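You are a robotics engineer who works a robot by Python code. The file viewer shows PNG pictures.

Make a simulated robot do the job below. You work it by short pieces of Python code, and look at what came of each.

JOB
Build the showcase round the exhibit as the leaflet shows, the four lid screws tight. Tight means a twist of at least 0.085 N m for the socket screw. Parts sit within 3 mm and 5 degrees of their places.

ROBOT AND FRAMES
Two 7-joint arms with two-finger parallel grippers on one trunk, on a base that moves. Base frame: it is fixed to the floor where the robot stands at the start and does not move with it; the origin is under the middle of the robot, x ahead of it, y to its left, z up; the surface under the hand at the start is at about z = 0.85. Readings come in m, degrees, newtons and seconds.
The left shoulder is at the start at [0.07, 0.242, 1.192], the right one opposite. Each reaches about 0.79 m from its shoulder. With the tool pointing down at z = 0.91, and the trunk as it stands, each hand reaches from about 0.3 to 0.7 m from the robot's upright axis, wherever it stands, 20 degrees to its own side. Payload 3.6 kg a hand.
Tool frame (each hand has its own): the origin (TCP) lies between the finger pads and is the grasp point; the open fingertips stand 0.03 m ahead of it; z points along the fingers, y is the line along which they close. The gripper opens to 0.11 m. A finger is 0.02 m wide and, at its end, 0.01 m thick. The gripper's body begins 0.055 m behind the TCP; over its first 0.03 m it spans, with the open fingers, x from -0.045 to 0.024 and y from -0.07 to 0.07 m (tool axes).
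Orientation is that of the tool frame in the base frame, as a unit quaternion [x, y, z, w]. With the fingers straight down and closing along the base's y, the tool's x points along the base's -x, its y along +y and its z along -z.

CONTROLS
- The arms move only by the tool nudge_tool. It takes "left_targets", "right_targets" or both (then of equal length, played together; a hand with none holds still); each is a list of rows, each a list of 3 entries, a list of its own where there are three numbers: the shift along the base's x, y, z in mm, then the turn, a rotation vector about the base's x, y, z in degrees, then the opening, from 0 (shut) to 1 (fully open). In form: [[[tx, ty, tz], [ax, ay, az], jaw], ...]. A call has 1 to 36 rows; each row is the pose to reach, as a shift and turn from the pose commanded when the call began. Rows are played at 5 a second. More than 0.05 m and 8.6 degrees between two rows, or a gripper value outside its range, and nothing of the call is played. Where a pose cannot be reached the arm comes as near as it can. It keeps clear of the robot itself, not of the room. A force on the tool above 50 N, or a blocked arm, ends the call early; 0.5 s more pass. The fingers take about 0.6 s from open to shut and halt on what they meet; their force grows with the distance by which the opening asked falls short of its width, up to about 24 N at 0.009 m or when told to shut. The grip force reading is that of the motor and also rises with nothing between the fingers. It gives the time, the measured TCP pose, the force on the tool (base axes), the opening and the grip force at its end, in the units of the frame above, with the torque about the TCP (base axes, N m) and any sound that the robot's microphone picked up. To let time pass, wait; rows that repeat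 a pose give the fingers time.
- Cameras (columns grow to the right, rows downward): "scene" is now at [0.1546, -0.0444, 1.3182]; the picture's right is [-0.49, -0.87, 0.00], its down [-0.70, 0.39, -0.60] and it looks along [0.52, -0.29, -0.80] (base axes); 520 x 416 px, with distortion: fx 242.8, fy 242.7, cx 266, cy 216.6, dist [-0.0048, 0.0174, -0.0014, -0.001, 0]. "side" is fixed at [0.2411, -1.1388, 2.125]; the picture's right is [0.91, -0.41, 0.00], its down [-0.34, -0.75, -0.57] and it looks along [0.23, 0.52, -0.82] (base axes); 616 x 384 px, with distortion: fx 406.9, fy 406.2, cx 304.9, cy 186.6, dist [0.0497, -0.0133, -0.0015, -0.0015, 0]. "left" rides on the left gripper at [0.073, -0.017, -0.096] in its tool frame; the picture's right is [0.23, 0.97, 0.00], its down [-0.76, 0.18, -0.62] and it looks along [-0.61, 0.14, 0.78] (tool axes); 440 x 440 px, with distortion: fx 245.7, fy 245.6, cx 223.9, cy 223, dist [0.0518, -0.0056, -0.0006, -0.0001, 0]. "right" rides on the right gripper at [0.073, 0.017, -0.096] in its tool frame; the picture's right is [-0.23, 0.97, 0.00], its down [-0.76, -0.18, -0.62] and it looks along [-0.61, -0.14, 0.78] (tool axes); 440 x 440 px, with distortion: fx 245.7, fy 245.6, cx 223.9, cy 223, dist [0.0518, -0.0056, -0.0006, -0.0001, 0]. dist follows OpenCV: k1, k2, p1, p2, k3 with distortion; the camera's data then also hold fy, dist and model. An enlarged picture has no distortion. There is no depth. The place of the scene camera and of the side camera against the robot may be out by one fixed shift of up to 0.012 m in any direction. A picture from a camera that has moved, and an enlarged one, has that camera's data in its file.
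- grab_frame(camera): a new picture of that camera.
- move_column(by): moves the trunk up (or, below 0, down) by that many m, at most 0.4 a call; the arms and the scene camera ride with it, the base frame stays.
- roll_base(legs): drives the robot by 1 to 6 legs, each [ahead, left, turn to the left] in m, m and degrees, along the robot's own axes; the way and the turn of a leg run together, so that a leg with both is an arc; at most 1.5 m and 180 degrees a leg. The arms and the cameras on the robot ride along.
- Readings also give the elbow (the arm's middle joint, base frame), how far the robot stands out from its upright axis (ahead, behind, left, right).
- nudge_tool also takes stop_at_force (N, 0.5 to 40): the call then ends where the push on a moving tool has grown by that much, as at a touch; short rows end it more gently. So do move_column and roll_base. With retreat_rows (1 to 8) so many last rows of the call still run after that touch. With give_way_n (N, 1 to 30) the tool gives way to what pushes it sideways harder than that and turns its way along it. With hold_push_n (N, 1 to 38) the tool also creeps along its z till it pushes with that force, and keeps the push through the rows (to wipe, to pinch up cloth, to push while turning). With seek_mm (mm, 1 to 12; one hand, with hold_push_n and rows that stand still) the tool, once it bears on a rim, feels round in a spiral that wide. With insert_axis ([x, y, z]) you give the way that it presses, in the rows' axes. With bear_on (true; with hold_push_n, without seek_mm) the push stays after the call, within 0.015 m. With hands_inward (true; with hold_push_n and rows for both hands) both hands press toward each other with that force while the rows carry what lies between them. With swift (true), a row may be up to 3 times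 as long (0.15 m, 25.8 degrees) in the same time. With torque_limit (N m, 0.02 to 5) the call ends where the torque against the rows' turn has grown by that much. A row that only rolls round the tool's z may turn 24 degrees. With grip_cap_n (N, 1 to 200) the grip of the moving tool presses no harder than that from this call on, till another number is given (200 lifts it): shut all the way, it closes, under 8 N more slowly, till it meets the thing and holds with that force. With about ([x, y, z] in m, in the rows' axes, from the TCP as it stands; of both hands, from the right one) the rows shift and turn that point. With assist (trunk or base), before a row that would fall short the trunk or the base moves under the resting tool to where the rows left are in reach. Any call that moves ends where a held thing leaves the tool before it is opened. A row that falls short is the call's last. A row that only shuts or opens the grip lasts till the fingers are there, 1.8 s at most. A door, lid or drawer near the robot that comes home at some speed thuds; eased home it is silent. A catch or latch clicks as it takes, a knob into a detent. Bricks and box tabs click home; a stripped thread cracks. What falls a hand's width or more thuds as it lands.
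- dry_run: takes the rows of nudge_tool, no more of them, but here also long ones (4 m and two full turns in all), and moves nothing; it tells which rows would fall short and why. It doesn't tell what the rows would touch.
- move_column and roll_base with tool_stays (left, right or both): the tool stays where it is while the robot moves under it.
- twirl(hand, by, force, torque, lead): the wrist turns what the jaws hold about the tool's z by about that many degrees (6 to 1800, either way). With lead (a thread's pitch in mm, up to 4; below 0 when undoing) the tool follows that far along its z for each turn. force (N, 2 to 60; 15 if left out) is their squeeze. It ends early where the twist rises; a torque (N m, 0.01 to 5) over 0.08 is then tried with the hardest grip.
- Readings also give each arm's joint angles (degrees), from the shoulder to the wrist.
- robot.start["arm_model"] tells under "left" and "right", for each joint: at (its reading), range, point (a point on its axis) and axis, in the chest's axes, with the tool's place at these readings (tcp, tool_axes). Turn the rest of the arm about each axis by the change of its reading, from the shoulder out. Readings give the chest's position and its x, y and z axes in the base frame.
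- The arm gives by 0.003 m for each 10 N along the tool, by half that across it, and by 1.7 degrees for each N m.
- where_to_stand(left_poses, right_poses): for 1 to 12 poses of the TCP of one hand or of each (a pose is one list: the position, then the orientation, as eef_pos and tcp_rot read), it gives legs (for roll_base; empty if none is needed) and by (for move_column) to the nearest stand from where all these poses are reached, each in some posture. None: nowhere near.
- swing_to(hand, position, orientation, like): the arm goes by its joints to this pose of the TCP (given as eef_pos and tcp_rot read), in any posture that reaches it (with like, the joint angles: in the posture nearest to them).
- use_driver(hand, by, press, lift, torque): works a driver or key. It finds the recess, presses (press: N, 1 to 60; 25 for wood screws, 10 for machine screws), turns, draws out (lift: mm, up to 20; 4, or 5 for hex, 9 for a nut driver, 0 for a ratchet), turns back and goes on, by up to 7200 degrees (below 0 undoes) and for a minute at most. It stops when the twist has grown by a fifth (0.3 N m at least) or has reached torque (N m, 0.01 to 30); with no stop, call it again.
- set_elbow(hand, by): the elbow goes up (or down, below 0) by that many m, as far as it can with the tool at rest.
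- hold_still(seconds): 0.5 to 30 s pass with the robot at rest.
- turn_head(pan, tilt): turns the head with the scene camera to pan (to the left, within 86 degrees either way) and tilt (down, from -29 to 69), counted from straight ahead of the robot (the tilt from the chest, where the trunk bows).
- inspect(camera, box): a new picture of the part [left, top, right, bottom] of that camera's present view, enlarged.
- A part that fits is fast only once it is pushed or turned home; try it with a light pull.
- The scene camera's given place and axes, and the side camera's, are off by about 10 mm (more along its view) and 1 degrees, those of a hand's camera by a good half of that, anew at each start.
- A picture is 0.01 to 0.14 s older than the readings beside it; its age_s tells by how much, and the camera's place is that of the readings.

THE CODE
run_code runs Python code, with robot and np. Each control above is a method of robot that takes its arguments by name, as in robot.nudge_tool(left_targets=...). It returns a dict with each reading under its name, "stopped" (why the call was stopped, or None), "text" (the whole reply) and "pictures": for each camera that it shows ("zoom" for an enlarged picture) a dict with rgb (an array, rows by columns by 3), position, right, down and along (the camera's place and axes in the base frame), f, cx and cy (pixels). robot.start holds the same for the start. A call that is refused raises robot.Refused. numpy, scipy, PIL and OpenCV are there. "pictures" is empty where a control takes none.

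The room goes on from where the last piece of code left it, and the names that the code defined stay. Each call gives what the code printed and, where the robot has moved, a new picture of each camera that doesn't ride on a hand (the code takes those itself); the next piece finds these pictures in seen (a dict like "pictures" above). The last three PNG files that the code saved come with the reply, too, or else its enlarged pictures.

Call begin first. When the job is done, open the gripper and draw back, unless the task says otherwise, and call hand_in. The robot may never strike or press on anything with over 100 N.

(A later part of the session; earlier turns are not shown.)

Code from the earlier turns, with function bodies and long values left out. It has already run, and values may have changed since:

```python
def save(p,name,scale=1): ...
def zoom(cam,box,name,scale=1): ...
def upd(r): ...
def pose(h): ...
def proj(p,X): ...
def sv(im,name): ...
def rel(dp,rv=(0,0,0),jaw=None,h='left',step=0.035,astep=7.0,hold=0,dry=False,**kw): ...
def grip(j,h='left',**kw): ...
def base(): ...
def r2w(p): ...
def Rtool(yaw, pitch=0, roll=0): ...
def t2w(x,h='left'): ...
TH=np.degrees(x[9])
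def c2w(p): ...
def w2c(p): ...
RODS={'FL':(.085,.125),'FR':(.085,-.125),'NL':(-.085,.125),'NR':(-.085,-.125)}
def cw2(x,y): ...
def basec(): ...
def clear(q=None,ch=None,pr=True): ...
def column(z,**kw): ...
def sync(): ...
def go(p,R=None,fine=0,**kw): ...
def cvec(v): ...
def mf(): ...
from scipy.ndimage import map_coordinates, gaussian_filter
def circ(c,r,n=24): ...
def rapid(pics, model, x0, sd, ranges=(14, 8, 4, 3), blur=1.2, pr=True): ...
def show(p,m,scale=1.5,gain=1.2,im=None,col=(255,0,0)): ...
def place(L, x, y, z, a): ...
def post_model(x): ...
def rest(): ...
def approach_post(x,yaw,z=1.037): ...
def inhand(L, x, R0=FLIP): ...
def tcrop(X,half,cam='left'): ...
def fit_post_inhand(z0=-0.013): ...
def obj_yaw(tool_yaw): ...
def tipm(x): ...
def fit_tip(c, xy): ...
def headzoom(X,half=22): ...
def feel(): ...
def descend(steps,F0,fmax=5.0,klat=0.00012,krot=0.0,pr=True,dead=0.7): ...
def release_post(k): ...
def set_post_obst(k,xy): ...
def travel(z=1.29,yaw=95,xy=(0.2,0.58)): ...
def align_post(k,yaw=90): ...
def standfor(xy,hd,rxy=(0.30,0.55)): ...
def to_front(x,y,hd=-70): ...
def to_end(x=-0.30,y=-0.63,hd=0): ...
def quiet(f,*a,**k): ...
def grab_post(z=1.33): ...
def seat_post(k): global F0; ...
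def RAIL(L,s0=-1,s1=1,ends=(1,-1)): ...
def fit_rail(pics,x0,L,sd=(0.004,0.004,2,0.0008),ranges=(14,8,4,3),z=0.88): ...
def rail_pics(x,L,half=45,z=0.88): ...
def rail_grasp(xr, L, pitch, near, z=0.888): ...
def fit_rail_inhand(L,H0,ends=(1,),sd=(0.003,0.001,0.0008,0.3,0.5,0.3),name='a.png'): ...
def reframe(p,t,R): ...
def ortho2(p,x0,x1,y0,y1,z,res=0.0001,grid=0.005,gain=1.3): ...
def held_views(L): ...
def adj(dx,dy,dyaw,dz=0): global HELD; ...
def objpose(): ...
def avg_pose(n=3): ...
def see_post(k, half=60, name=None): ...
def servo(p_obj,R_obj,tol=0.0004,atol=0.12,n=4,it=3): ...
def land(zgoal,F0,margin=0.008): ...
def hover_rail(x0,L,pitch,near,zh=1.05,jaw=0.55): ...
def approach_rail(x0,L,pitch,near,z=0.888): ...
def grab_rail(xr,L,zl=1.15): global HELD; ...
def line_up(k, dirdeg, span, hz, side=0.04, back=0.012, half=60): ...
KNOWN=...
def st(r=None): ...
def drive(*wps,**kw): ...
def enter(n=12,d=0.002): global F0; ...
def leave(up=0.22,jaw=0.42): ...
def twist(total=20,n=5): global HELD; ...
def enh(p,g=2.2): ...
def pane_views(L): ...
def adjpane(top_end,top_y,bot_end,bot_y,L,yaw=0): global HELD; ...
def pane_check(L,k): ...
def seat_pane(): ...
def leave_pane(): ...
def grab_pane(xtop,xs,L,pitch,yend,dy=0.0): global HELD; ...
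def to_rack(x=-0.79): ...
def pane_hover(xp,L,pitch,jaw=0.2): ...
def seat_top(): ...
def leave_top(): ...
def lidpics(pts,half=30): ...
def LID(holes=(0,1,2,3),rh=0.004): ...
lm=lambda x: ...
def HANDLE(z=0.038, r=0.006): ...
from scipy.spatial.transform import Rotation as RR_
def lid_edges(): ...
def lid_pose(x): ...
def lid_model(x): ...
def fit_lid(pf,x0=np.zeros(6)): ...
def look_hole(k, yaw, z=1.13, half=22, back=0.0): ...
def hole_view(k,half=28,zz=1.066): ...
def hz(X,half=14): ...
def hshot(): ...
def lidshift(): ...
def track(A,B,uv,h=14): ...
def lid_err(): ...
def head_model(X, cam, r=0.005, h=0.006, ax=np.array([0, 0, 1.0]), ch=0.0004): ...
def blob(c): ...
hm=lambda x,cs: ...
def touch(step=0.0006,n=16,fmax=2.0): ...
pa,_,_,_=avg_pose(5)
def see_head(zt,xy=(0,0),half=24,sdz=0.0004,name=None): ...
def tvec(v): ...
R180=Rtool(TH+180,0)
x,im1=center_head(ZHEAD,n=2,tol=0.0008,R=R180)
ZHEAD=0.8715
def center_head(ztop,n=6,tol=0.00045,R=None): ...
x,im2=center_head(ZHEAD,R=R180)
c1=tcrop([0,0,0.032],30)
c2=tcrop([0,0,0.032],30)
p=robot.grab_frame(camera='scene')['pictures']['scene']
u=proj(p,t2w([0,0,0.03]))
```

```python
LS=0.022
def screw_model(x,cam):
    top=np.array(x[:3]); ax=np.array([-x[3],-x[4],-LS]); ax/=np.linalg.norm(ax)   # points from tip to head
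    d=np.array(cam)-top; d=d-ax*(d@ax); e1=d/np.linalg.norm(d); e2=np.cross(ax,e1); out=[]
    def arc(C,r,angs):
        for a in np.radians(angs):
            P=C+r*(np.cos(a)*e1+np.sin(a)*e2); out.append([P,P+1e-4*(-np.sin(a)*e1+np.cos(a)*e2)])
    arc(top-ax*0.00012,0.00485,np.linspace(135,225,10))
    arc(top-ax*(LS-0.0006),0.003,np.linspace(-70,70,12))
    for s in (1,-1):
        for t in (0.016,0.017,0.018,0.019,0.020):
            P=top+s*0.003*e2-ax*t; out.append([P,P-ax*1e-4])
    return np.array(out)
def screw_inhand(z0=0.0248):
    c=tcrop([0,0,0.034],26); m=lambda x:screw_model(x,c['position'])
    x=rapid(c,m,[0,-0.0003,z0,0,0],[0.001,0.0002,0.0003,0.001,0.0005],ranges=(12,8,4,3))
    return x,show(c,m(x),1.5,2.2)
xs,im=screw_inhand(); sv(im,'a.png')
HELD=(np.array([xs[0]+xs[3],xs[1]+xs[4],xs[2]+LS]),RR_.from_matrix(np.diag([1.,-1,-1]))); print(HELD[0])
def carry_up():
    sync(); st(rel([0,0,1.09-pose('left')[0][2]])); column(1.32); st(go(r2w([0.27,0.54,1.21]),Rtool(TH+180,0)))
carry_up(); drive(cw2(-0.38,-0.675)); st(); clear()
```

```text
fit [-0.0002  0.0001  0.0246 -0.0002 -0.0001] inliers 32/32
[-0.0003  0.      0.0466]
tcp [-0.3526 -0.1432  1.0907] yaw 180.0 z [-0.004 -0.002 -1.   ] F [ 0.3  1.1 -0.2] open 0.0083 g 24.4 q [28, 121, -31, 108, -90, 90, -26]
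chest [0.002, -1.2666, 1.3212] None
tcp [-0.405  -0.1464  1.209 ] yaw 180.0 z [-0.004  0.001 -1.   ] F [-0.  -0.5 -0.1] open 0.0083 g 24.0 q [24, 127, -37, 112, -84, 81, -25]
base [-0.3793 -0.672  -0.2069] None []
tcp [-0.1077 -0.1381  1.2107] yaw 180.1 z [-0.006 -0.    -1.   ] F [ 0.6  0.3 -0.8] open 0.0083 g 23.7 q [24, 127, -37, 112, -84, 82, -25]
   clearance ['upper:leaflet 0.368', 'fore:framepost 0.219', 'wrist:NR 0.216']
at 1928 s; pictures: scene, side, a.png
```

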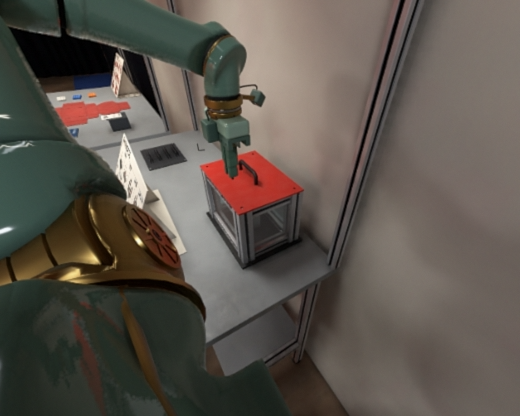

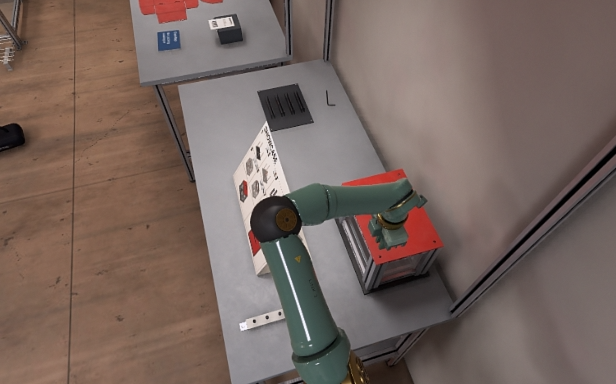

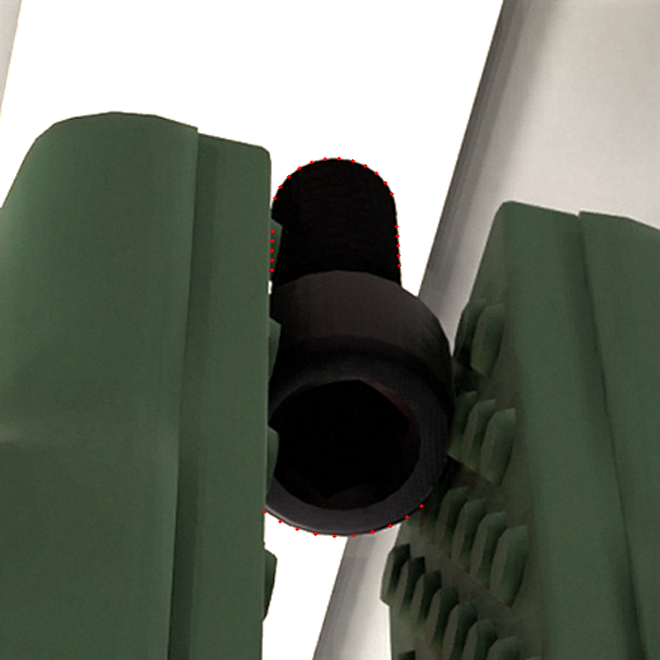

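```python
ZLID=1.066
def hole_model(x,cam,r=0.00385):
    C=np.array([x[0],x[1],x[2]+0.0004]); d=np.array(cam)-C; d[2]=0; e1=d/np.linalg.norm(d); e2=np.cross([0,0,-1.0],e1); out=[]
    for a in np.radians(np.linspace(-85,85,20)):
        P=C+r*(np.cos(a)*e1+np.sin(a)*e2); out.append([P,P+1e-4*(-np.sin(a)*e1+np.cos(a)*e2)])
    return np.array(out)
def see_hole(zt,xy=(0,0),half=24,span=3.0):
    rest(); c=tcrop([xy[0],xy[1],zt-0.006],half); m=lambda x:hole_model(x,c['position'])
    a_=np.asarray(c['rgb'],float); g=gaussian_filter((a_[...,0]-a_[...,1])/(a_[...,0]+a_[...,1]+20)*100+a_[...,0]*0.2,2); gy,gx=np.gradient(g); best=None
    for a in np.arange(-span,span+.01,0.25):
        for b in np.arange(-span,span+.01,0.25):
            X=np.array([xy[0]+a/1e3,xy[1]+b/1e3,zt]); u=proj(c,m(X)[:,0]); n=u-proj(c,X); n/=np.linalg.norm(n,axis=1,keepdims=True)
            s=np.sqrt(np.clip(map_coordinates(gx,[u[:,1],u[:,0]],order=1)*n[:,0]+map_coordinates(gy,[u[:,1],u[:,0]],order=1)*n[:,1],0,None)).sum()
            if best is None or s>best[0]: best=(s,X)
    x=rapid(c,m,best[1],[0.002,0.002,0.00005],ranges=(4,3))
    return x,show(c,np.concatenate([m(x),screw_model(xs,c['position'])]),1.0,1.5)
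def center_hole(R,n=6,tol=0.0005):
    for i in range(n):
        pa,Ra,_,_=avg_pose(3); x,im=quiet(see_hole,pa[2]-ZLID); e=np.array([x[0]-HELD[0][0],x[1]-HELD[0][1],0])
        a=np.degrees((R*Ra.inv()).as_rotvec())
        print('  hole-tip mm',(e[:2]*1000).round(2),'gap %.1f'%((x[2]-HELD[0][2])*1000),'tilt',a.round(2),'hole at',w2c(pa+Ra.apply(x)))
        if (np.linalg.norm(e)<tol and np.abs(a[:2]).max()<0.45) or i==n-1: break
        rel(tvec(e)*0.75,a*0.7,hold=3)
    return x,im
k='NR'; RS=Rtool(TH+270,0)
st(go(c2w([*RODS[k],1.17]),RS)); st(go(c2w([*RODS[k],ZLID+HELD[0][2]+0.010]),RS,step=0.012,hold=2)); clear()
xs,im0=screw_inhand(xs[2])
x,im=center_hole(RS,n=1); sv(np.hstack([im]),'a.png'); sv(im0,'b.png')
```

```text
tcp [-0.0848 -0.1244  1.17  ] yaw 270.2 z [-0.005 -0.    -1.   ] F [-0.  -0.5  0.4] open 0.0083 g 23.5 q [14, 123, -35, 108, -83, 74, 67]
tcp [-0.0823 -0.1257  1.1228] yaw 270.2 z [ 0.005  0.    -1.   ] F [-0.  -0.5  0.6] open 0.0083 g 24.5 q [12, 119, -37, 109, -86, 68, 73]
   clearance ['upper:leaflet 0.328', 'fore:NR 0.206', 'wrist:NR 0.130']
  fit [ 0.0017 -0.0003  0.0217 -0.0007 -0.0001] inliers 32/32
  hole-tip mm [-0.87 -0.77] gap 10.3 tilt [-0.05  0.37 -0.1 ] hole at [-0.0844 -0.1252  1.066 ]
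at 1936 s; pictures: scene, side, a.png, b.png
```

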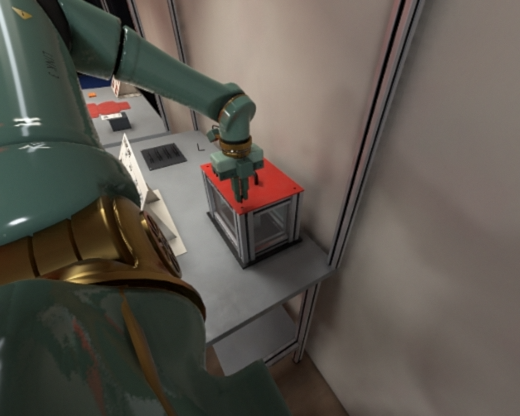

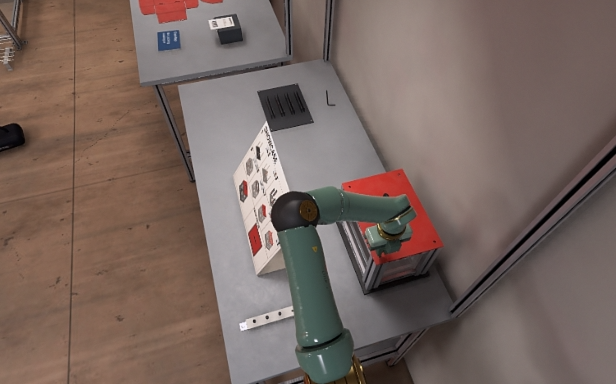

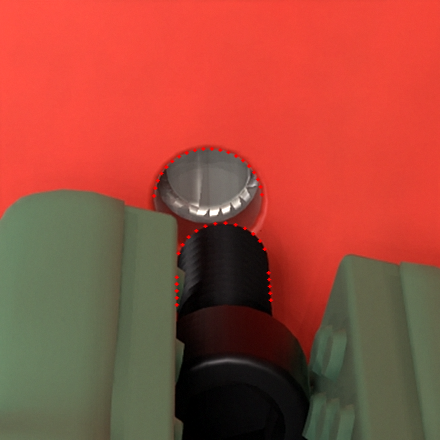

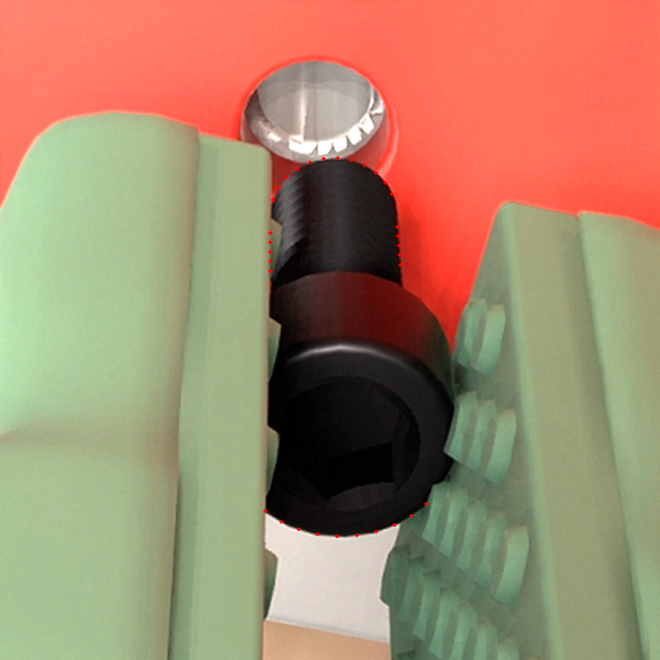

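```python
def screw_inhand(z0=0.0248):
    c=tcrop([0,0,0.034],26); m=lambda x:screw_model(x,c['position'])
    x=rapid(c,m,[0,-0.0001,z0,0,0],[0.001,0.0002,0.00002,0.001,0.0005],ranges=(12,8,4,3))
    return x,show(c,m(x),1.0,1.6)
xs,im0=screw_inhand(0.0246)
rel([0,0,-0.006],step=0.003,hold=2)
x,im=center_hole(RS)
rel([0,0,0.0002],hold=4); F0=feel()[0]
ok=descend([0.0012]*12,F0,fmax=2.5,klat=0.00015); print(ok)
c=tcrop([0,0,0.036],26); sv(np.hstack([im,np.asarray(c['rgb'])]),'a.png')
```

```text
fit [-0.0001  0.0002  0.0246 -0.0002 -0.0002] inliers 32/32
  hole-tip mm [-0.28 -1.61] gap 4.2 tilt [-0.07  0.37 -0.14] hole at [-0.0851 -0.1261  1.066 ]
  hole-tip mm [-0.22 -0.44] gap 4.7 tilt [0.34 0.06 0.41] hole at [-0.0858 -0.1256  1.066 ]
   [-0.0836 -0.1253  1.0695] [ 0.2  0.1 -0. ] [-0.03  0.04  0.01]
   [-0.0829 -0.1258  1.0691] [ 0.  -0.2 -0.3] [0.03 0.02 0.01]
   [-0.0854 -0.1248  1.0682] [ 0.4 -0.3  0.2] [-0.02  0.04 -0.01]
   [-0.0858 -0.1258  1.0655] [-0.2 -0.6 -0.1] [0.03 0.02 0.  ]
   [-0.0856 -0.1257  1.0651] [ 0.3 -0.   0.1] [ 0.01  0.01 -0.01]
   [-0.0844 -0.1253  1.0643] [ 0.4  0.2 -0.2] [0. 0. 0.]
   [-0.0849 -0.1251  1.0617] [ 0.2 -1.1  0.2] [-0.03 -0.   -0.03]
   [-0.0844 -0.1272  1.0604] [ 0.3 -0.9  0.3] [-0.01 -0.03 -0.02]
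   [-0.086  -0.1257  1.0605] [-0.  -0.6 -0.1] [-0.01 -0.01  0.03]
   [-0.0858 -0.1251  1.0601] [ 0.3 -0.3 -0. ] [-0.05  0.    0.01]
   [-0.0851 -0.1264  1.0581] [-0.  -0.5  1.2] [-0.04 -0.02 -0.01]
   [-0.0851 -0.1264  1.0581] [-0.1 -0.3  3.6] [-0.05  0.01 -0.03]
False
at 1955 s; pictures: scene, side, a.png
```

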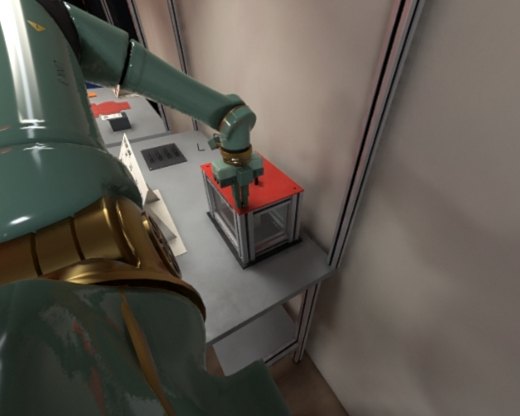

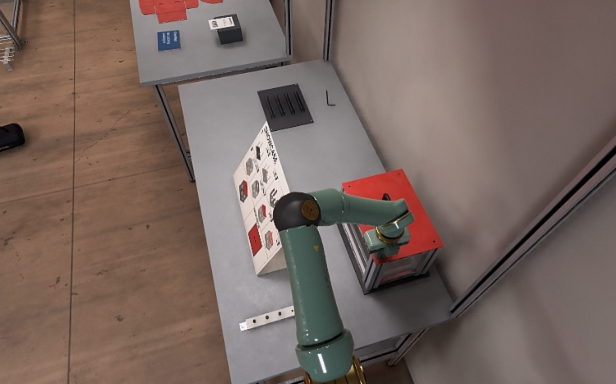

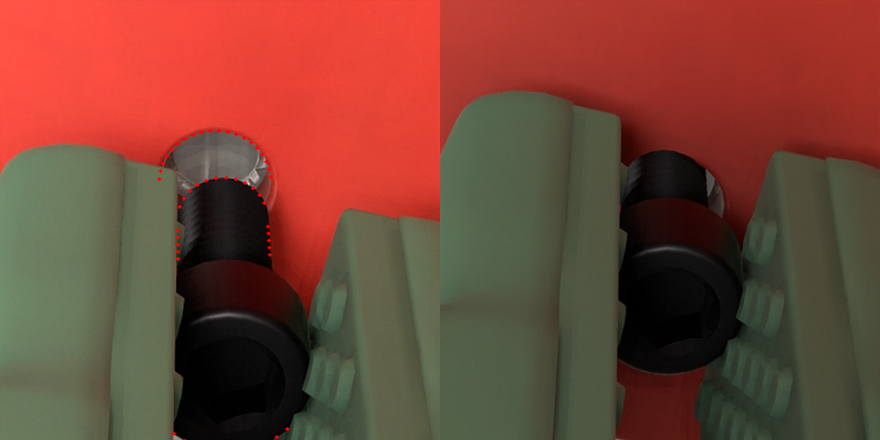

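```python
def turn(deg,dz=None,jaw=0.0,astep=20,hold=2,**kw):
    # deg>0: clockwise seen from above, about the tool's own z
    z=pose('left')[1].apply([0,0,1.0]); n=int(np.ceil(abs(deg)/astep)); dz=deg/360*0.001 if dz is None else dz
    rows=[[list(map(float,z*dz*1000*i/n)),list(map(float,z*deg*i/n)),jaw] for i in list(range(1,n+1))+[n]*hold]
    return upd(robot.nudge_tool(left_targets=rows,**kw))
r=turn(170,astep=12,torque_limit=0.08); st(r); print(r['text'])
rel([0,0,0],hold=4); print(np.round(feel(),3).tolist(), w2c(t2w(HELD[0])))
c=tcrop([0,0,0.036],26); sv(np.asarray(c['rgb']),'a.png')
```

```text
tcp [-0.0865 -0.1242  1.1017] yaw 99.7 z [ 0.003 -0.01  -1.   ] F [ 0.9  0.9 -0.3] open 0.0083 g 24.0 q [12, 116, -38, 108, -88, 66, -96]
clock: 1958.4
left_eef_pos: [0.6393, -0.7876, 1.1017]
left_tcp_rot: [0.722, -0.692, 0.004, 0.003]
left_wrist_force: [1.0, 0.8, -0.3]
left_mean force: [1.21, 1.28, 0.5]
left_torque: [0.06, -0.04, 0.01]
left_opening: 0.0083
left_grasp_force: 24.0
left_joint angles: [11.6, 116.0, -38.2, 108.5, -88.4, 66.2, -96.4]
left_elbow: [0.3911, -0.7749, 1.4419]
right_eef_pos: [0.3139, -1.6449, 0.5519]
right_tcp_rot: [0.987, -0.026, 0.155, 0.018]
right_wrist_force: [-0.2, 0.8, -0.3]
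right_mean force: [0.1, 0.18, 0.35]
right_torque: [-0.02, 0.06, -0.01]
right_opening: 0.0
right_grasp_force: 18.4
right_joint angles: [-7.4, 0.7, 46.9, 26.4, 79.9, -25.1, 66.6]
right_elbow: [0.2476, -1.5571, 1.0085]
left joints allow a turn about the tool's z of: [70.0, -270.0]
trunk travel left (down, up): [-0.435, 0.328]
robot x, y, heading: [0.279, -1.2937, -7.5]
stands out: [0.351, 0.313, 0.614, 0.402]
chest position: [0.2987, -1.2965, 1.3218]
chest axes: [[0.99, -0.1304, -0.054], [0.1305, 0.9914, -0.0003], [0.0536, -0.0067, 0.9985]]
head pan, tilt: [58.0, 42.0]
stops so far: 1
[[0.902, 1.93, 0.36], [0.097, -0.048, 0.05]] [-0.0865 -0.1243  1.0548]
at 1960 s; pictures: scene, side, a.png
```

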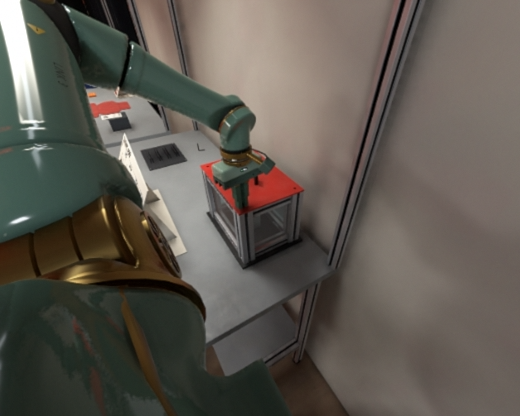

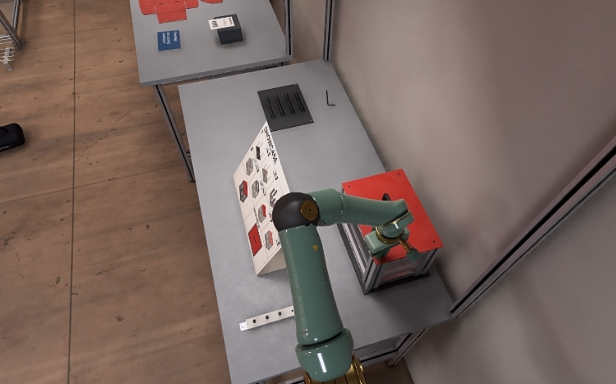

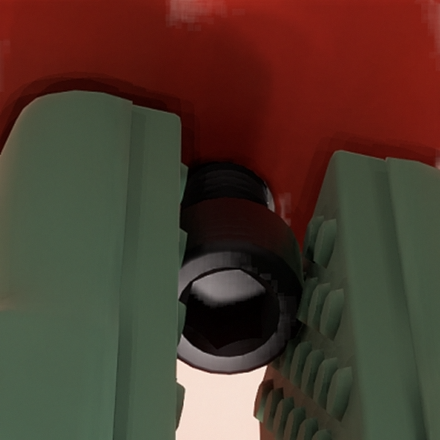

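```python
ok=descend([0.0006]*8,F0,fmax=2.5,klat=0.00015); print(ok)
for i in range(5):
    rel([0,0,0.0006],hold=3); sync(); f=feel()[0]-F0; print(w2c(t2w(HELD[0])),f.round(1))
    if f[2]<-2: break
c=tcrop([0,0,0.036],26); sv(np.asarray(c['rgb']),'a.png')
```

```text
[-0.0865 -0.1237  1.0551] [1.4 1.8 0.2] [ 0.11 -0.05 -0.04]
   [-0.0863 -0.1243  1.0534] [ 0.5  0.2 -0.3] [ 0.01  0.   -0.01]
   [-0.0862 -0.1243  1.0529] [1.2 1.5 0.3] [ 0.02 -0.01 -0.01]
   [-0.0853 -0.1242  1.0535] [1.3 1.6 0. ] [ 0.04 -0.09  0.05]
   [-0.0851 -0.1244  1.0523] [ 1.7  2.3 -0.2] [ 0.04  0.01 -0.04]
   [-0.0851 -0.1243  1.0522] [1.4 2.6 1.1] [ 0.05 -0.01 -0.01]
   [-0.0851 -0.1244  1.0523] [-0.   0.8  3.3] [-0.01 -0.04  0.01]
False
[-0.0858 -0.1242  1.0526] [-0.1  0.1  1.2]
[-0.0858 -0.1241  1.0526] [-0.6 -0.3  1.1]
[-0.0857 -0.1241  1.0526] [-0.1 -0.8 -1.6]
[-0.0845 -0.1236  1.0556] [-0.4 -0.7 -1.7]
[-0.0846 -0.1235  1.0552] [0.2 0.1 0.1]
at 1970 s; pictures: scene, side, a.png
```

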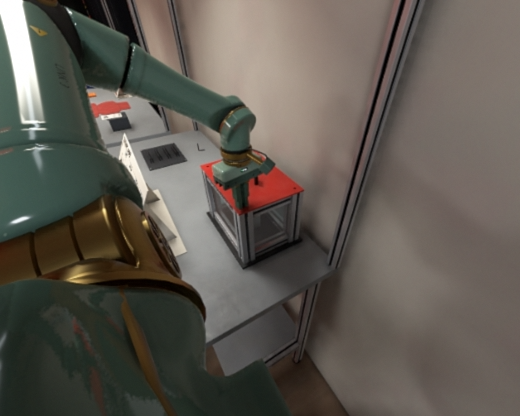

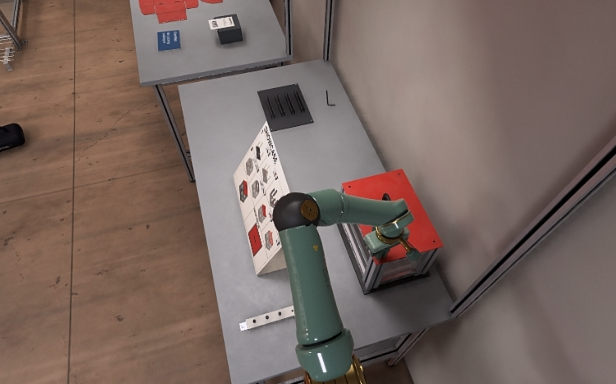

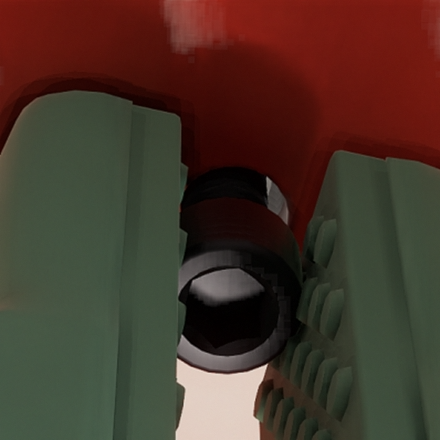

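```python
ok=descend([0.0006]*8,F0,fmax=1.5,klat=0.00015,pr=False); print(ok,w2c(t2w(HELD[0])))
st(grip(0.2)); c0=tcrop([0,0,0.03],26)
st(rel([0,0,0.012],step=0.006,hold=1)); grip(0.0)
o=touch(n=22,fmax=2.5); print('head',w2c(avg_pose(4)[0]))
st(rel([0,0,0.008],hold=1)); st(rel(cvec([0.03,0.0,0]),hold=1)); rel([0,0,-0.010],step=0.004,hold=1)
o=touch(n=22,fmax=2.5); print('lid',w2c(avg_pose(4)[0]))
st(rel([0,0,0.02],hold=1)); st(rel(cvec([-0.03,0.0,0]),jaw=0.2,hold=2))
c=tcrop([0,0,0.045],26); sv(np.hstack([np.asarray(c0['rgb']),np.asarray(c['rgb'])]),'a.png')
p=robot.grab_frame(camera='scene')['pictures']['scene']; u=proj(p,c2w([*RODS[k],1.07])); zoom('scene',[int(u[0]-22),int(u[1]-14),int(u[0]+28),int(u[1]+26)],'b.png',2)
```

```text
False [-0.0842 -0.1227  1.0525]
tcp [-0.0858 -0.124   1.0982] yaw 99.9 z [ 0.002 -0.011 -1.   ] F [ 0.2  0.9 -0.4] open 0.0214 g 0.0 q [11, 115, -38, 108, -89, 66, -96]
tcp [-0.0866 -0.1228  1.1093] yaw 99.9 z [ 0.003 -0.01  -1.   ] F [ 0.2 -0.2  0.7] open 0.0214 g 0.0 q [12, 117, -38, 108, -88, 67, -98]
[(np.float64(1.1088), np.float64(-0.3)), (np.float64(1.1089), np.float64(-0.3)), (np.float64(1.1096), np.float64(-0.1)), (np.float64(1.109), np.float64(-0.5)), (np.float64(1.1086), np.float64(-0.2)), (np.float64(1.1092), np.float64(2.9))]
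head [-0.0856 -0.1229  1.1086]
tcp [-0.085  -0.1234  1.1144] yaw 99.9 z [ 0.002 -0.011 -1.   ] F [-0.3 -0.6  0.1] open 0.0002 g 18.9 q [12, 117, -38, 108, -87, 68, -98]
tcp [-0.055  -0.1238  1.1137] yaw 99.9 z [ 0.002 -0.011 -1.   ] F [-0.3  0.4  0.7] open 0.0002 g 19.0 q [5, 112, -27, 103, -92, 74, -98]
[(np.float64(1.1048), np.float64(-0.5)), (np.float64(1.1024), np.float64(-0.2)), (np.float64(1.1024), np.float64(0.3)), (np.float64(1.102), np.float64(-0.0)), (np.float64(1.1024), np.float64(-0.1)), (np.float64(1.1024), np.float64(-0.3)), (np.float64(1.1014), np.float64(0.0)), (np.float64(1.101), np.float64(-0.2)), (np.float64(1.0989), np.float64(-0.3)), (np.float64(1.0991), np.float64(-0.5)), (np.float64(1.0986), np.float64(-0.7)), (np.float64(1.0986), np.float64(-0.1)), (np.float64(1.0968), np.float64(-0.2)), (np.float64(1.0966), np.float64(0.3)), (np.float64(1.0966), np.float64(0.4)), (np.float64(1.0965), np.float64(3.2))]
lid [-0.0547 -0.1242  1.096 ]
tcp [-0.0557 -0.1233  1.1139] yaw 99.9 z [ 0.003 -0.012 -1.   ] F [-0.6 -0.5  1.1] open 0.0002 g 19.4 q [5, 112, -27, 103, -91, 74, -98]
tcp [-0.0865 -0.1224  1.1154] yaw 99.9 z [ 0.003 -0.012 -1.   ] F [0.7 0.7 1. ] open 0.0221 g 0.1 q [13, 116, -38, 108, -88, 69, -98]
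at 2008 s; pictures: scene, side, a.png, b.png
```

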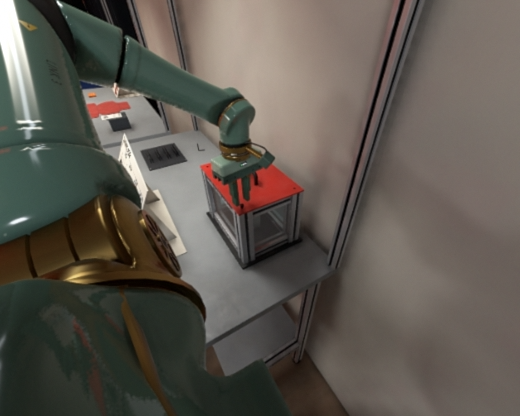

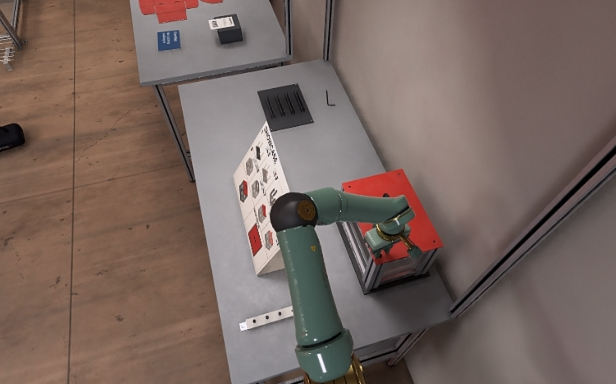

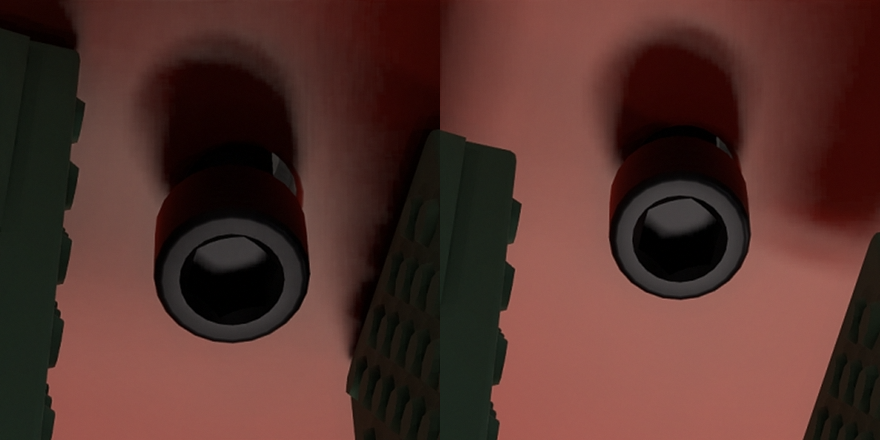

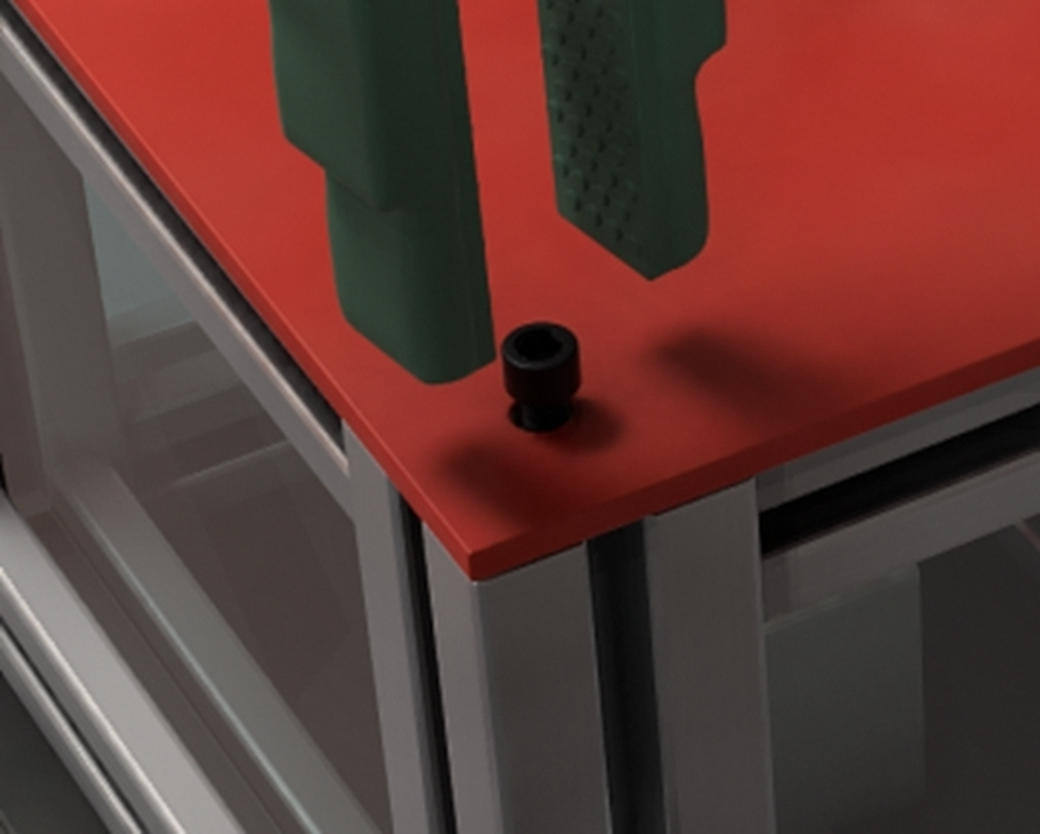

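```python
st(go(c2w([*RODS[k],1.116]),Rtool(TH+180,0),hold=1,astep=8)); st(go(c2w([*RODS[k],1.116]),Rtool(TH+260,0),hold=2,astep=8))
RS=Rtool(TH+260,0)
x,im1=center_head(1.077,n=3,tol=0.0008,R=RS)
sync(); rel([0,0,1.1028-pose('left')[0][2]],step=0.004,hold=3)
x,im2=center_head(1.077,R=RS); st(); sv(np.hstack([im1,im2]),'a.png')
st(grip(0.0)); rel([0,0,-0.0006],hold=4); print(np.round(feel(),2).tolist())
r=upd(robot.twirl(hand='left',by=360,force=20,lead=1.0)); st(r)
print([l for l in r['text'].split('\n') if not l.startswith(KNOWN)])
pa=avg_pose(3)[0]; x,im=see_head(pa[2]-1.076,sdz=0.002); print(w2c(pa),w2c(t2w(x))); sv(im,'b.png')
```

```text
tcp [-0.0856 -0.1259  1.1173] yaw 180.1 z [-0.003 -0.005 -1.   ] F [ 0.1 -0.5 -0.3] open 0.0221 g 0.1 q [12, 118, -37, 109, -87, 68, -17]
tcp [-0.0831 -0.1247  1.1154] yaw 259.7 z [-0.005  0.001 -1.   ] F [ 0.3 -1.1 -0.1] open 0.0221 g 0.1 q [10, 118, -36, 108, -87, 67, 62]
  head in tool mm [-2.39  0.35 41.32] tilt [-0.09 -0.2   0.42]
  head in tool mm [-0.57 -0.41 41.35] tilt [-0.07 -0.19 -0.13]
  head in tool mm [-0.7   0.07 28.81] tilt [-0.09 -0.23 -0.14]
  head in tool mm [ 0.18 -0.88 28.61] tilt [ 0.19  0.12 -0.08]
tcp [-0.0825 -0.1279  1.1041] yaw 260.1 z [ 0.002 -0.003 -1.   ] F [ 1.   0.3 -0.9] open 0.0221 g 0.1 q [10, 117, -37, 109, -88, 66, 65]
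tcp [-0.0847 -0.1265  1.1024] yaw 260.0 z [ 0.007  0.004 -1.   ] F [-0.2  0.2  0.4] open 0.0087 g 24.4 q [10, 117, -38, 109, -88, 65, 65]
[[0.23, 1.32, 1.24], [0.02, -0.02, -0.02]]
tcp [-0.0853 -0.1262  1.1017] yaw 79.9 z [-0.001 -0.001 -1.   ] F [-0.5 -0.5  1.3] open 0.0159 g 0.1 q [10, 117, -37, 109, -88, 65, -116]
   >> ['fingers rolled: 360.0', 'strokes: 3']
['fingers rolled: 360.0', 'strokes: 3']
  fit [-0.0006 -0.0003  0.0265] inliers 17/28
[-0.0852 -0.1255  1.1011] [-0.0848 -0.1246  1.0747]
at 2046 s; pictures: scene, side, a.png, b.png
```

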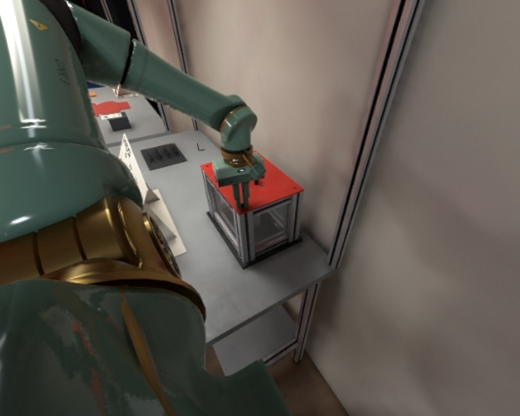

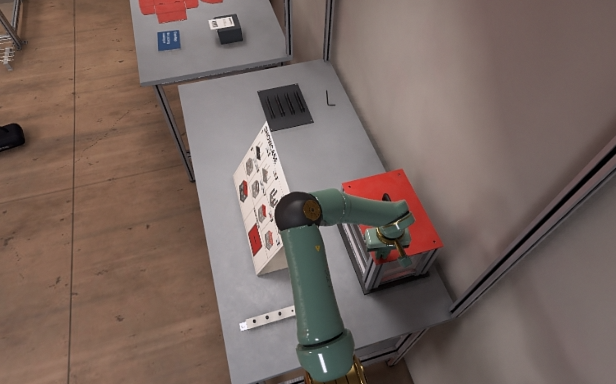

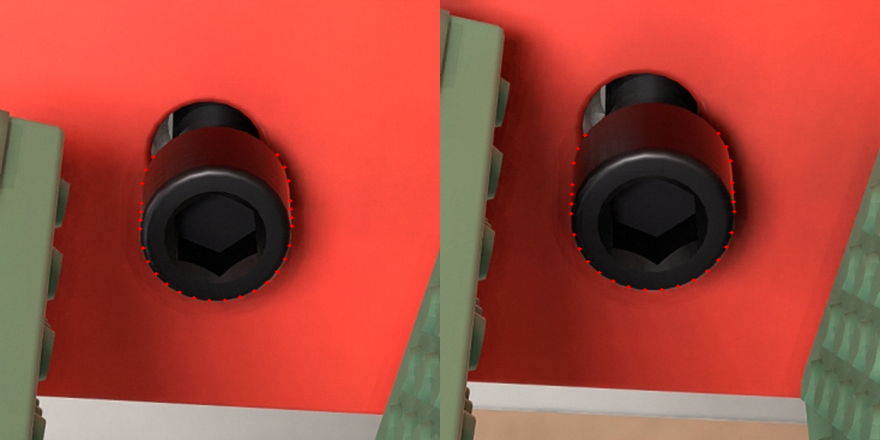

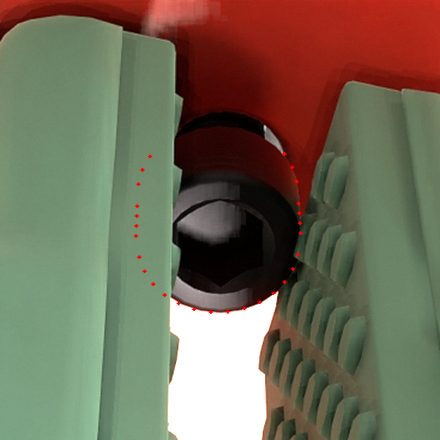

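```python
def headlook(k,name=None,s=2):
    p=robot.grab_frame(camera='scene')['pictures']['scene']; u=proj(p,c2w([*RODS[k],1.07]))
    z=robot.inspect(camera='scene',box=[int(u[0]-22),int(u[1]-14),int(u[0]+28),int(u[1]+26)])['pictures']['zoom']
    if name: save(z,name,s)
    return z
headlook(k,'a.png')
st(grip(0.0)); rel([0,0,0],hold=3); F0=feel()[0]; print(F0)
for i in range(4):
    rel([0,0,0.0005],hold=3); sync(); f=feel()[0]; print(w2c(pose('left')[0]),f.round(1))
    if f[2]<-3: break
rel([0,0,-0.0005*(i+1)],hold=3); print(feel()[0]); st(grip(0.16))
```

```text
tcp [-0.0851 -0.126   1.1015] yaw 79.9 z [-0.001 -0.001 -1.   ] F [-0.9 -0.7 -0.1] open 0.0088 g 24.3 q [10, 117, -37, 109, -88, 65, -116]
[-0.3903 -0.5742  0.25  ]
[-0.0852 -0.125   1.1012] [ 1.2 -2.3  0.4]
[-0.0852 -0.1251  1.1011] [ 1.7 -2.2 -0.5]
[-0.0852 -0.125   1.1012] [-0.1 -1.5  0.1]
[-0.0852 -0.125   1.1012] [-1.2 -2.1 -3. ]
[0.1374 0.5015 0.17  ]
tcp [-0.0855 -0.1267  1.1021] yaw 79.9 z [ 0.  0. -1.] F [ 0.1  0.5 -0.2] open 0.0178 g 0.1 q [10, 117, -37, 109, -88, 65, -116]
at 2053 s; pictures: scene, side, a.png
```

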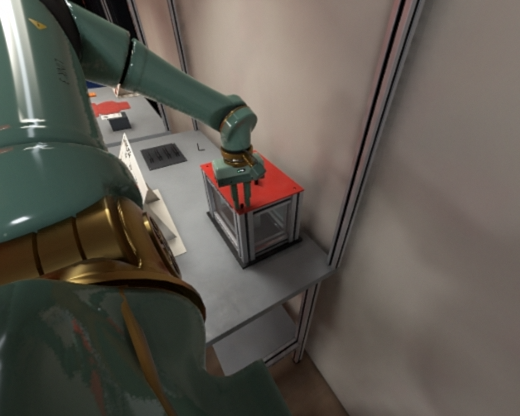

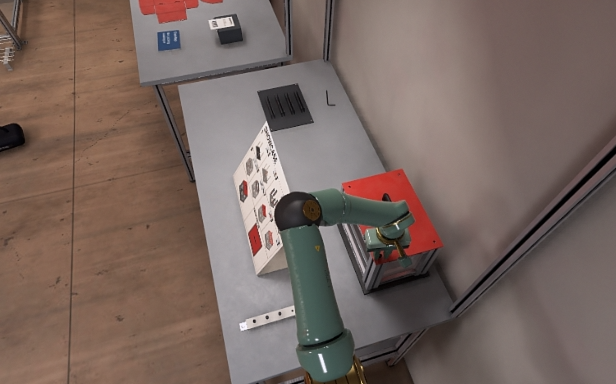

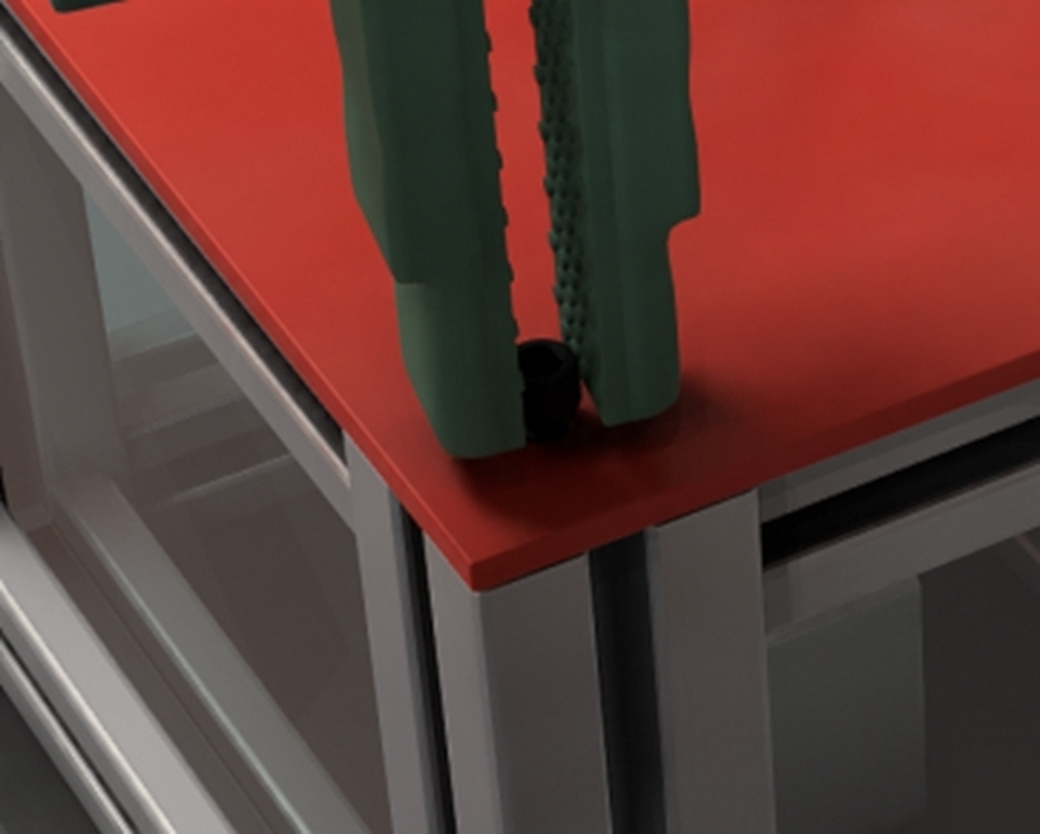

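```python
rel([0,0,0.0005],hold=2)
r=upd(robot.twirl(hand='left',by=1440,force=20,lead=1.0)); st(r)
headlook(k,'a.png')
c=tcrop([0,0,0.03],26); sv(np.asarray(c['rgb']),'b.png'); print(w2c(avg_pose(3)[0]))
```

```text
tcp [-0.0849 -0.1267  1.1002] yaw 49.2 z [-0.01  -0.007 -1.   ] F [0.6 0.2 0.1] open 0.0166 g 0.2 q [8, 117, -36, 108, -87, 65, -147]
   >> ['fingers rolled: 1110.0', 'strokes: 7']
[-0.0846 -0.1258  1.0998]
at 2118 s; pictures: scene, side, a.png, b.png
```

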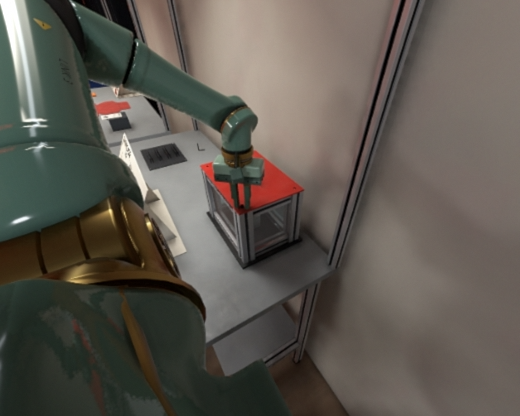

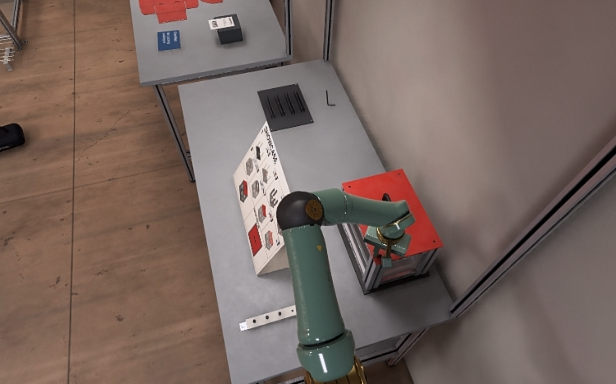

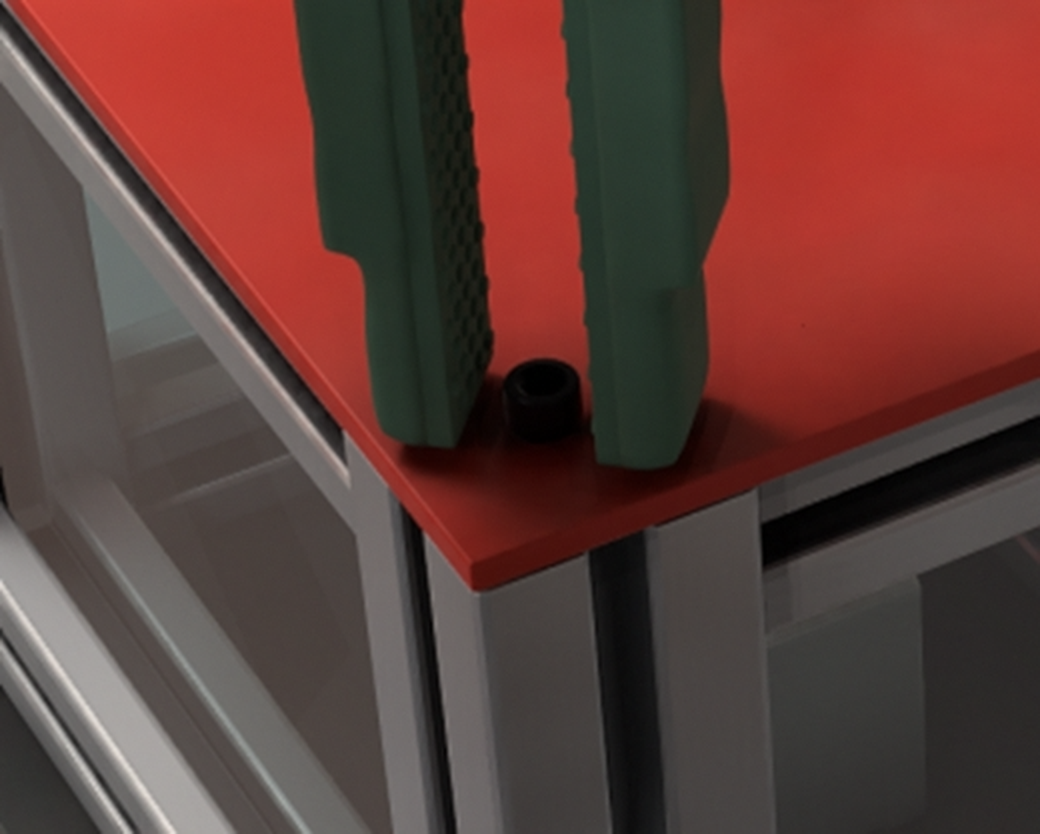

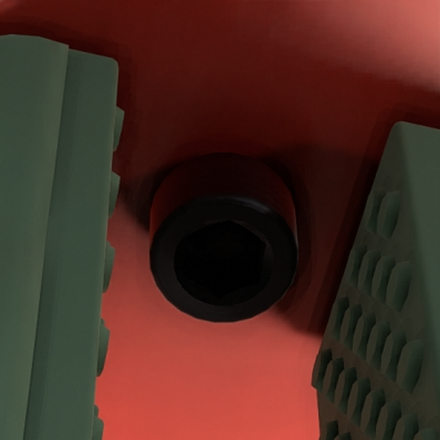

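```python
def leave_screw():
    st(grip(0.2)); st(rel([0,0,0.11],step=0.02)); 
def to_holder(xscrew):
    sync(); y0=(np.degrees(np.arctan2(*pose('left')[1].apply([-1,0,0])[[1,0]]))-TH)%360
    p=w2c(pose('left')[0])
    if p[0]>-0.02: st(go(c2w([-0.03,p[1]-0.03,1.22]),Rtool(TH+y0,0)))
    if abs(y0-180)>100: st(go(pose('left')[0],Rtool(TH+(y0+180)/2,0)))
    st(go(r2w([0.27,0.54,1.22]),Rtool(base()[2]+180,0),jaw=0.2))
    b=basec(); w=[cw2(-0.36,-0.68)] if b[0]>-0.34 else []
    drive(*w,cw2(xscrew-0.29,-0.68),(TH+0,))
    column(1.20); clear()
def pick_screw(xscrew):
    global HELD,xs
    st(go(c2w([xscrew,-0.142,0.96]),R180,jaw=0.2)); st(go(c2w([xscrew,-0.142,0.914]),R180,step=0.012,hold=2)); clear()
    x,im1=center_head(ZHEAD,n=3,tol=0.0008,R=R180)
    assert np.linalg.norm(x[:2])<0.003
    sync(); rel([0,0,0.8965-pose('left')[0][2]],step=0.004,hold=3)
    x,im2=center_head(ZHEAD,R=R180)
    assert np.linalg.norm(x[:2])<0.002
    st(grip(0.0)); st(rel([0,0,0.016],step=0.003,hold=2)); st(rel([0,0,0.05],step=0.02,hold=2))
    xs,im3=screw_inhand(x[2]-0.0005)
    HELD=(np.array([xs[0]+xs[3],xs[1]+xs[4],xs[2]+LS]),RR_.from_matrix(np.diag([1.,-1,-1]))); print('tip',HELD[0])
    sv(np.hstack([im1,im2,im3]),'a.png')
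leave_screw(); to_holder(-0.391); pick_screw(-0.391)
```

```text
tcp [-0.0838 -0.1259  1.0999] yaw 49.2 z [-0.005 -0.003 -1.   ] F [ 0.7  0.4 -0.4] open 0.022 g 0.1 q [8, 117, -36, 108, -87, 65, -146]
tcp [-0.0845 -0.1267  1.2093] yaw 49.2 z [-0.005 -0.003 -1.   ] F [0.3 0.2 0.4] open 0.022 g 0.1 q [14, 128, -32, 107, -78, 79, -158]
tcp [-0.0867 -0.1256  1.2099] yaw 114.9 z [ 0.006  0.    -1.   ] F [-0.3  0.6  0. ] open 0.022 g 0.1 q [12, 132, -34, 107, -72, 73, -94]
tcp [-0.1064 -0.1352  1.2196] yaw 179.6 z [-0.005 -0.001 -1.   ] F [ 0.3 -0.3 -0.1] open 0.022 g 0.0 q [16, 135, -37, 111, -71, 74, -30]
base [-0.675  -0.6808 -0.3069] None []
chest [0.0334, -1.2708, 1.2019] None
   clearance ['upper:leaflet 0.448', 'fore:leaflet 0.213', 'wrist:leaflet 0.164']
tcp [-0.3907 -0.143   0.9592] yaw 179.9 z [ 0.003 -0.005 -1.   ] F [-0.5  0.2 -0.5] open 0.022 g 0.0 q [16, 121, -48, 116, -85, 53, -12]
tcp [-0.391  -0.1398  0.9157] yaw 179.9 z [-0.005  0.001 -1.   ] F [ 0.3 -0.4  0.1] open 0.022 g 0.1 q [11, 115, -47, 113, -91, 50, -7]
   clearance ['upper:leaflet 0.334', 'fore:leaflet 0.120', 'wrist:leaflet 0.106']
  head in tool mm [-0.81  2.22 45.34] tilt [-0.07 -0.3   0.12]
  head in tool mm [-0.45 -0.1  44.93] tilt [-0.2   0.08 -0.18]
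  head in tool mm [-0.07  0.2  26.69] tilt [-0.18  0.09 -0.22]
tcp [-0.3911 -0.1416  0.8973] yaw 180.1 z [-0.     0.004 -1.   ] F [ 0.8 -0.2  0.6] open 0.0088 g 24.5 q [10, 113, -47, 113, -94, 48, -4]
tcp [-0.3909 -0.1403  0.9126] yaw 180.1 z [-0.     0.004 -1.   ] F [-0.9  0.4  0.3] open 0.0088 g 24.4 q [11, 115, -48, 114, -91, 49, -6]
tcp [-0.3915 -0.1423  0.9633] yaw 180.1 z [-0.     0.002 -1.   ] F [ 0.5 -0.7 -0.4] open 0.0088 g 24.0 q [16, 122, -48, 116, -84, 53, -12]
  fit [-0.0003  0.      0.0262 -0.0003  0.0005] inliers 31/32
tip [-0.0006  0.0006  0.0482]
at 2145 s; pictures: scene, side, a.png
```

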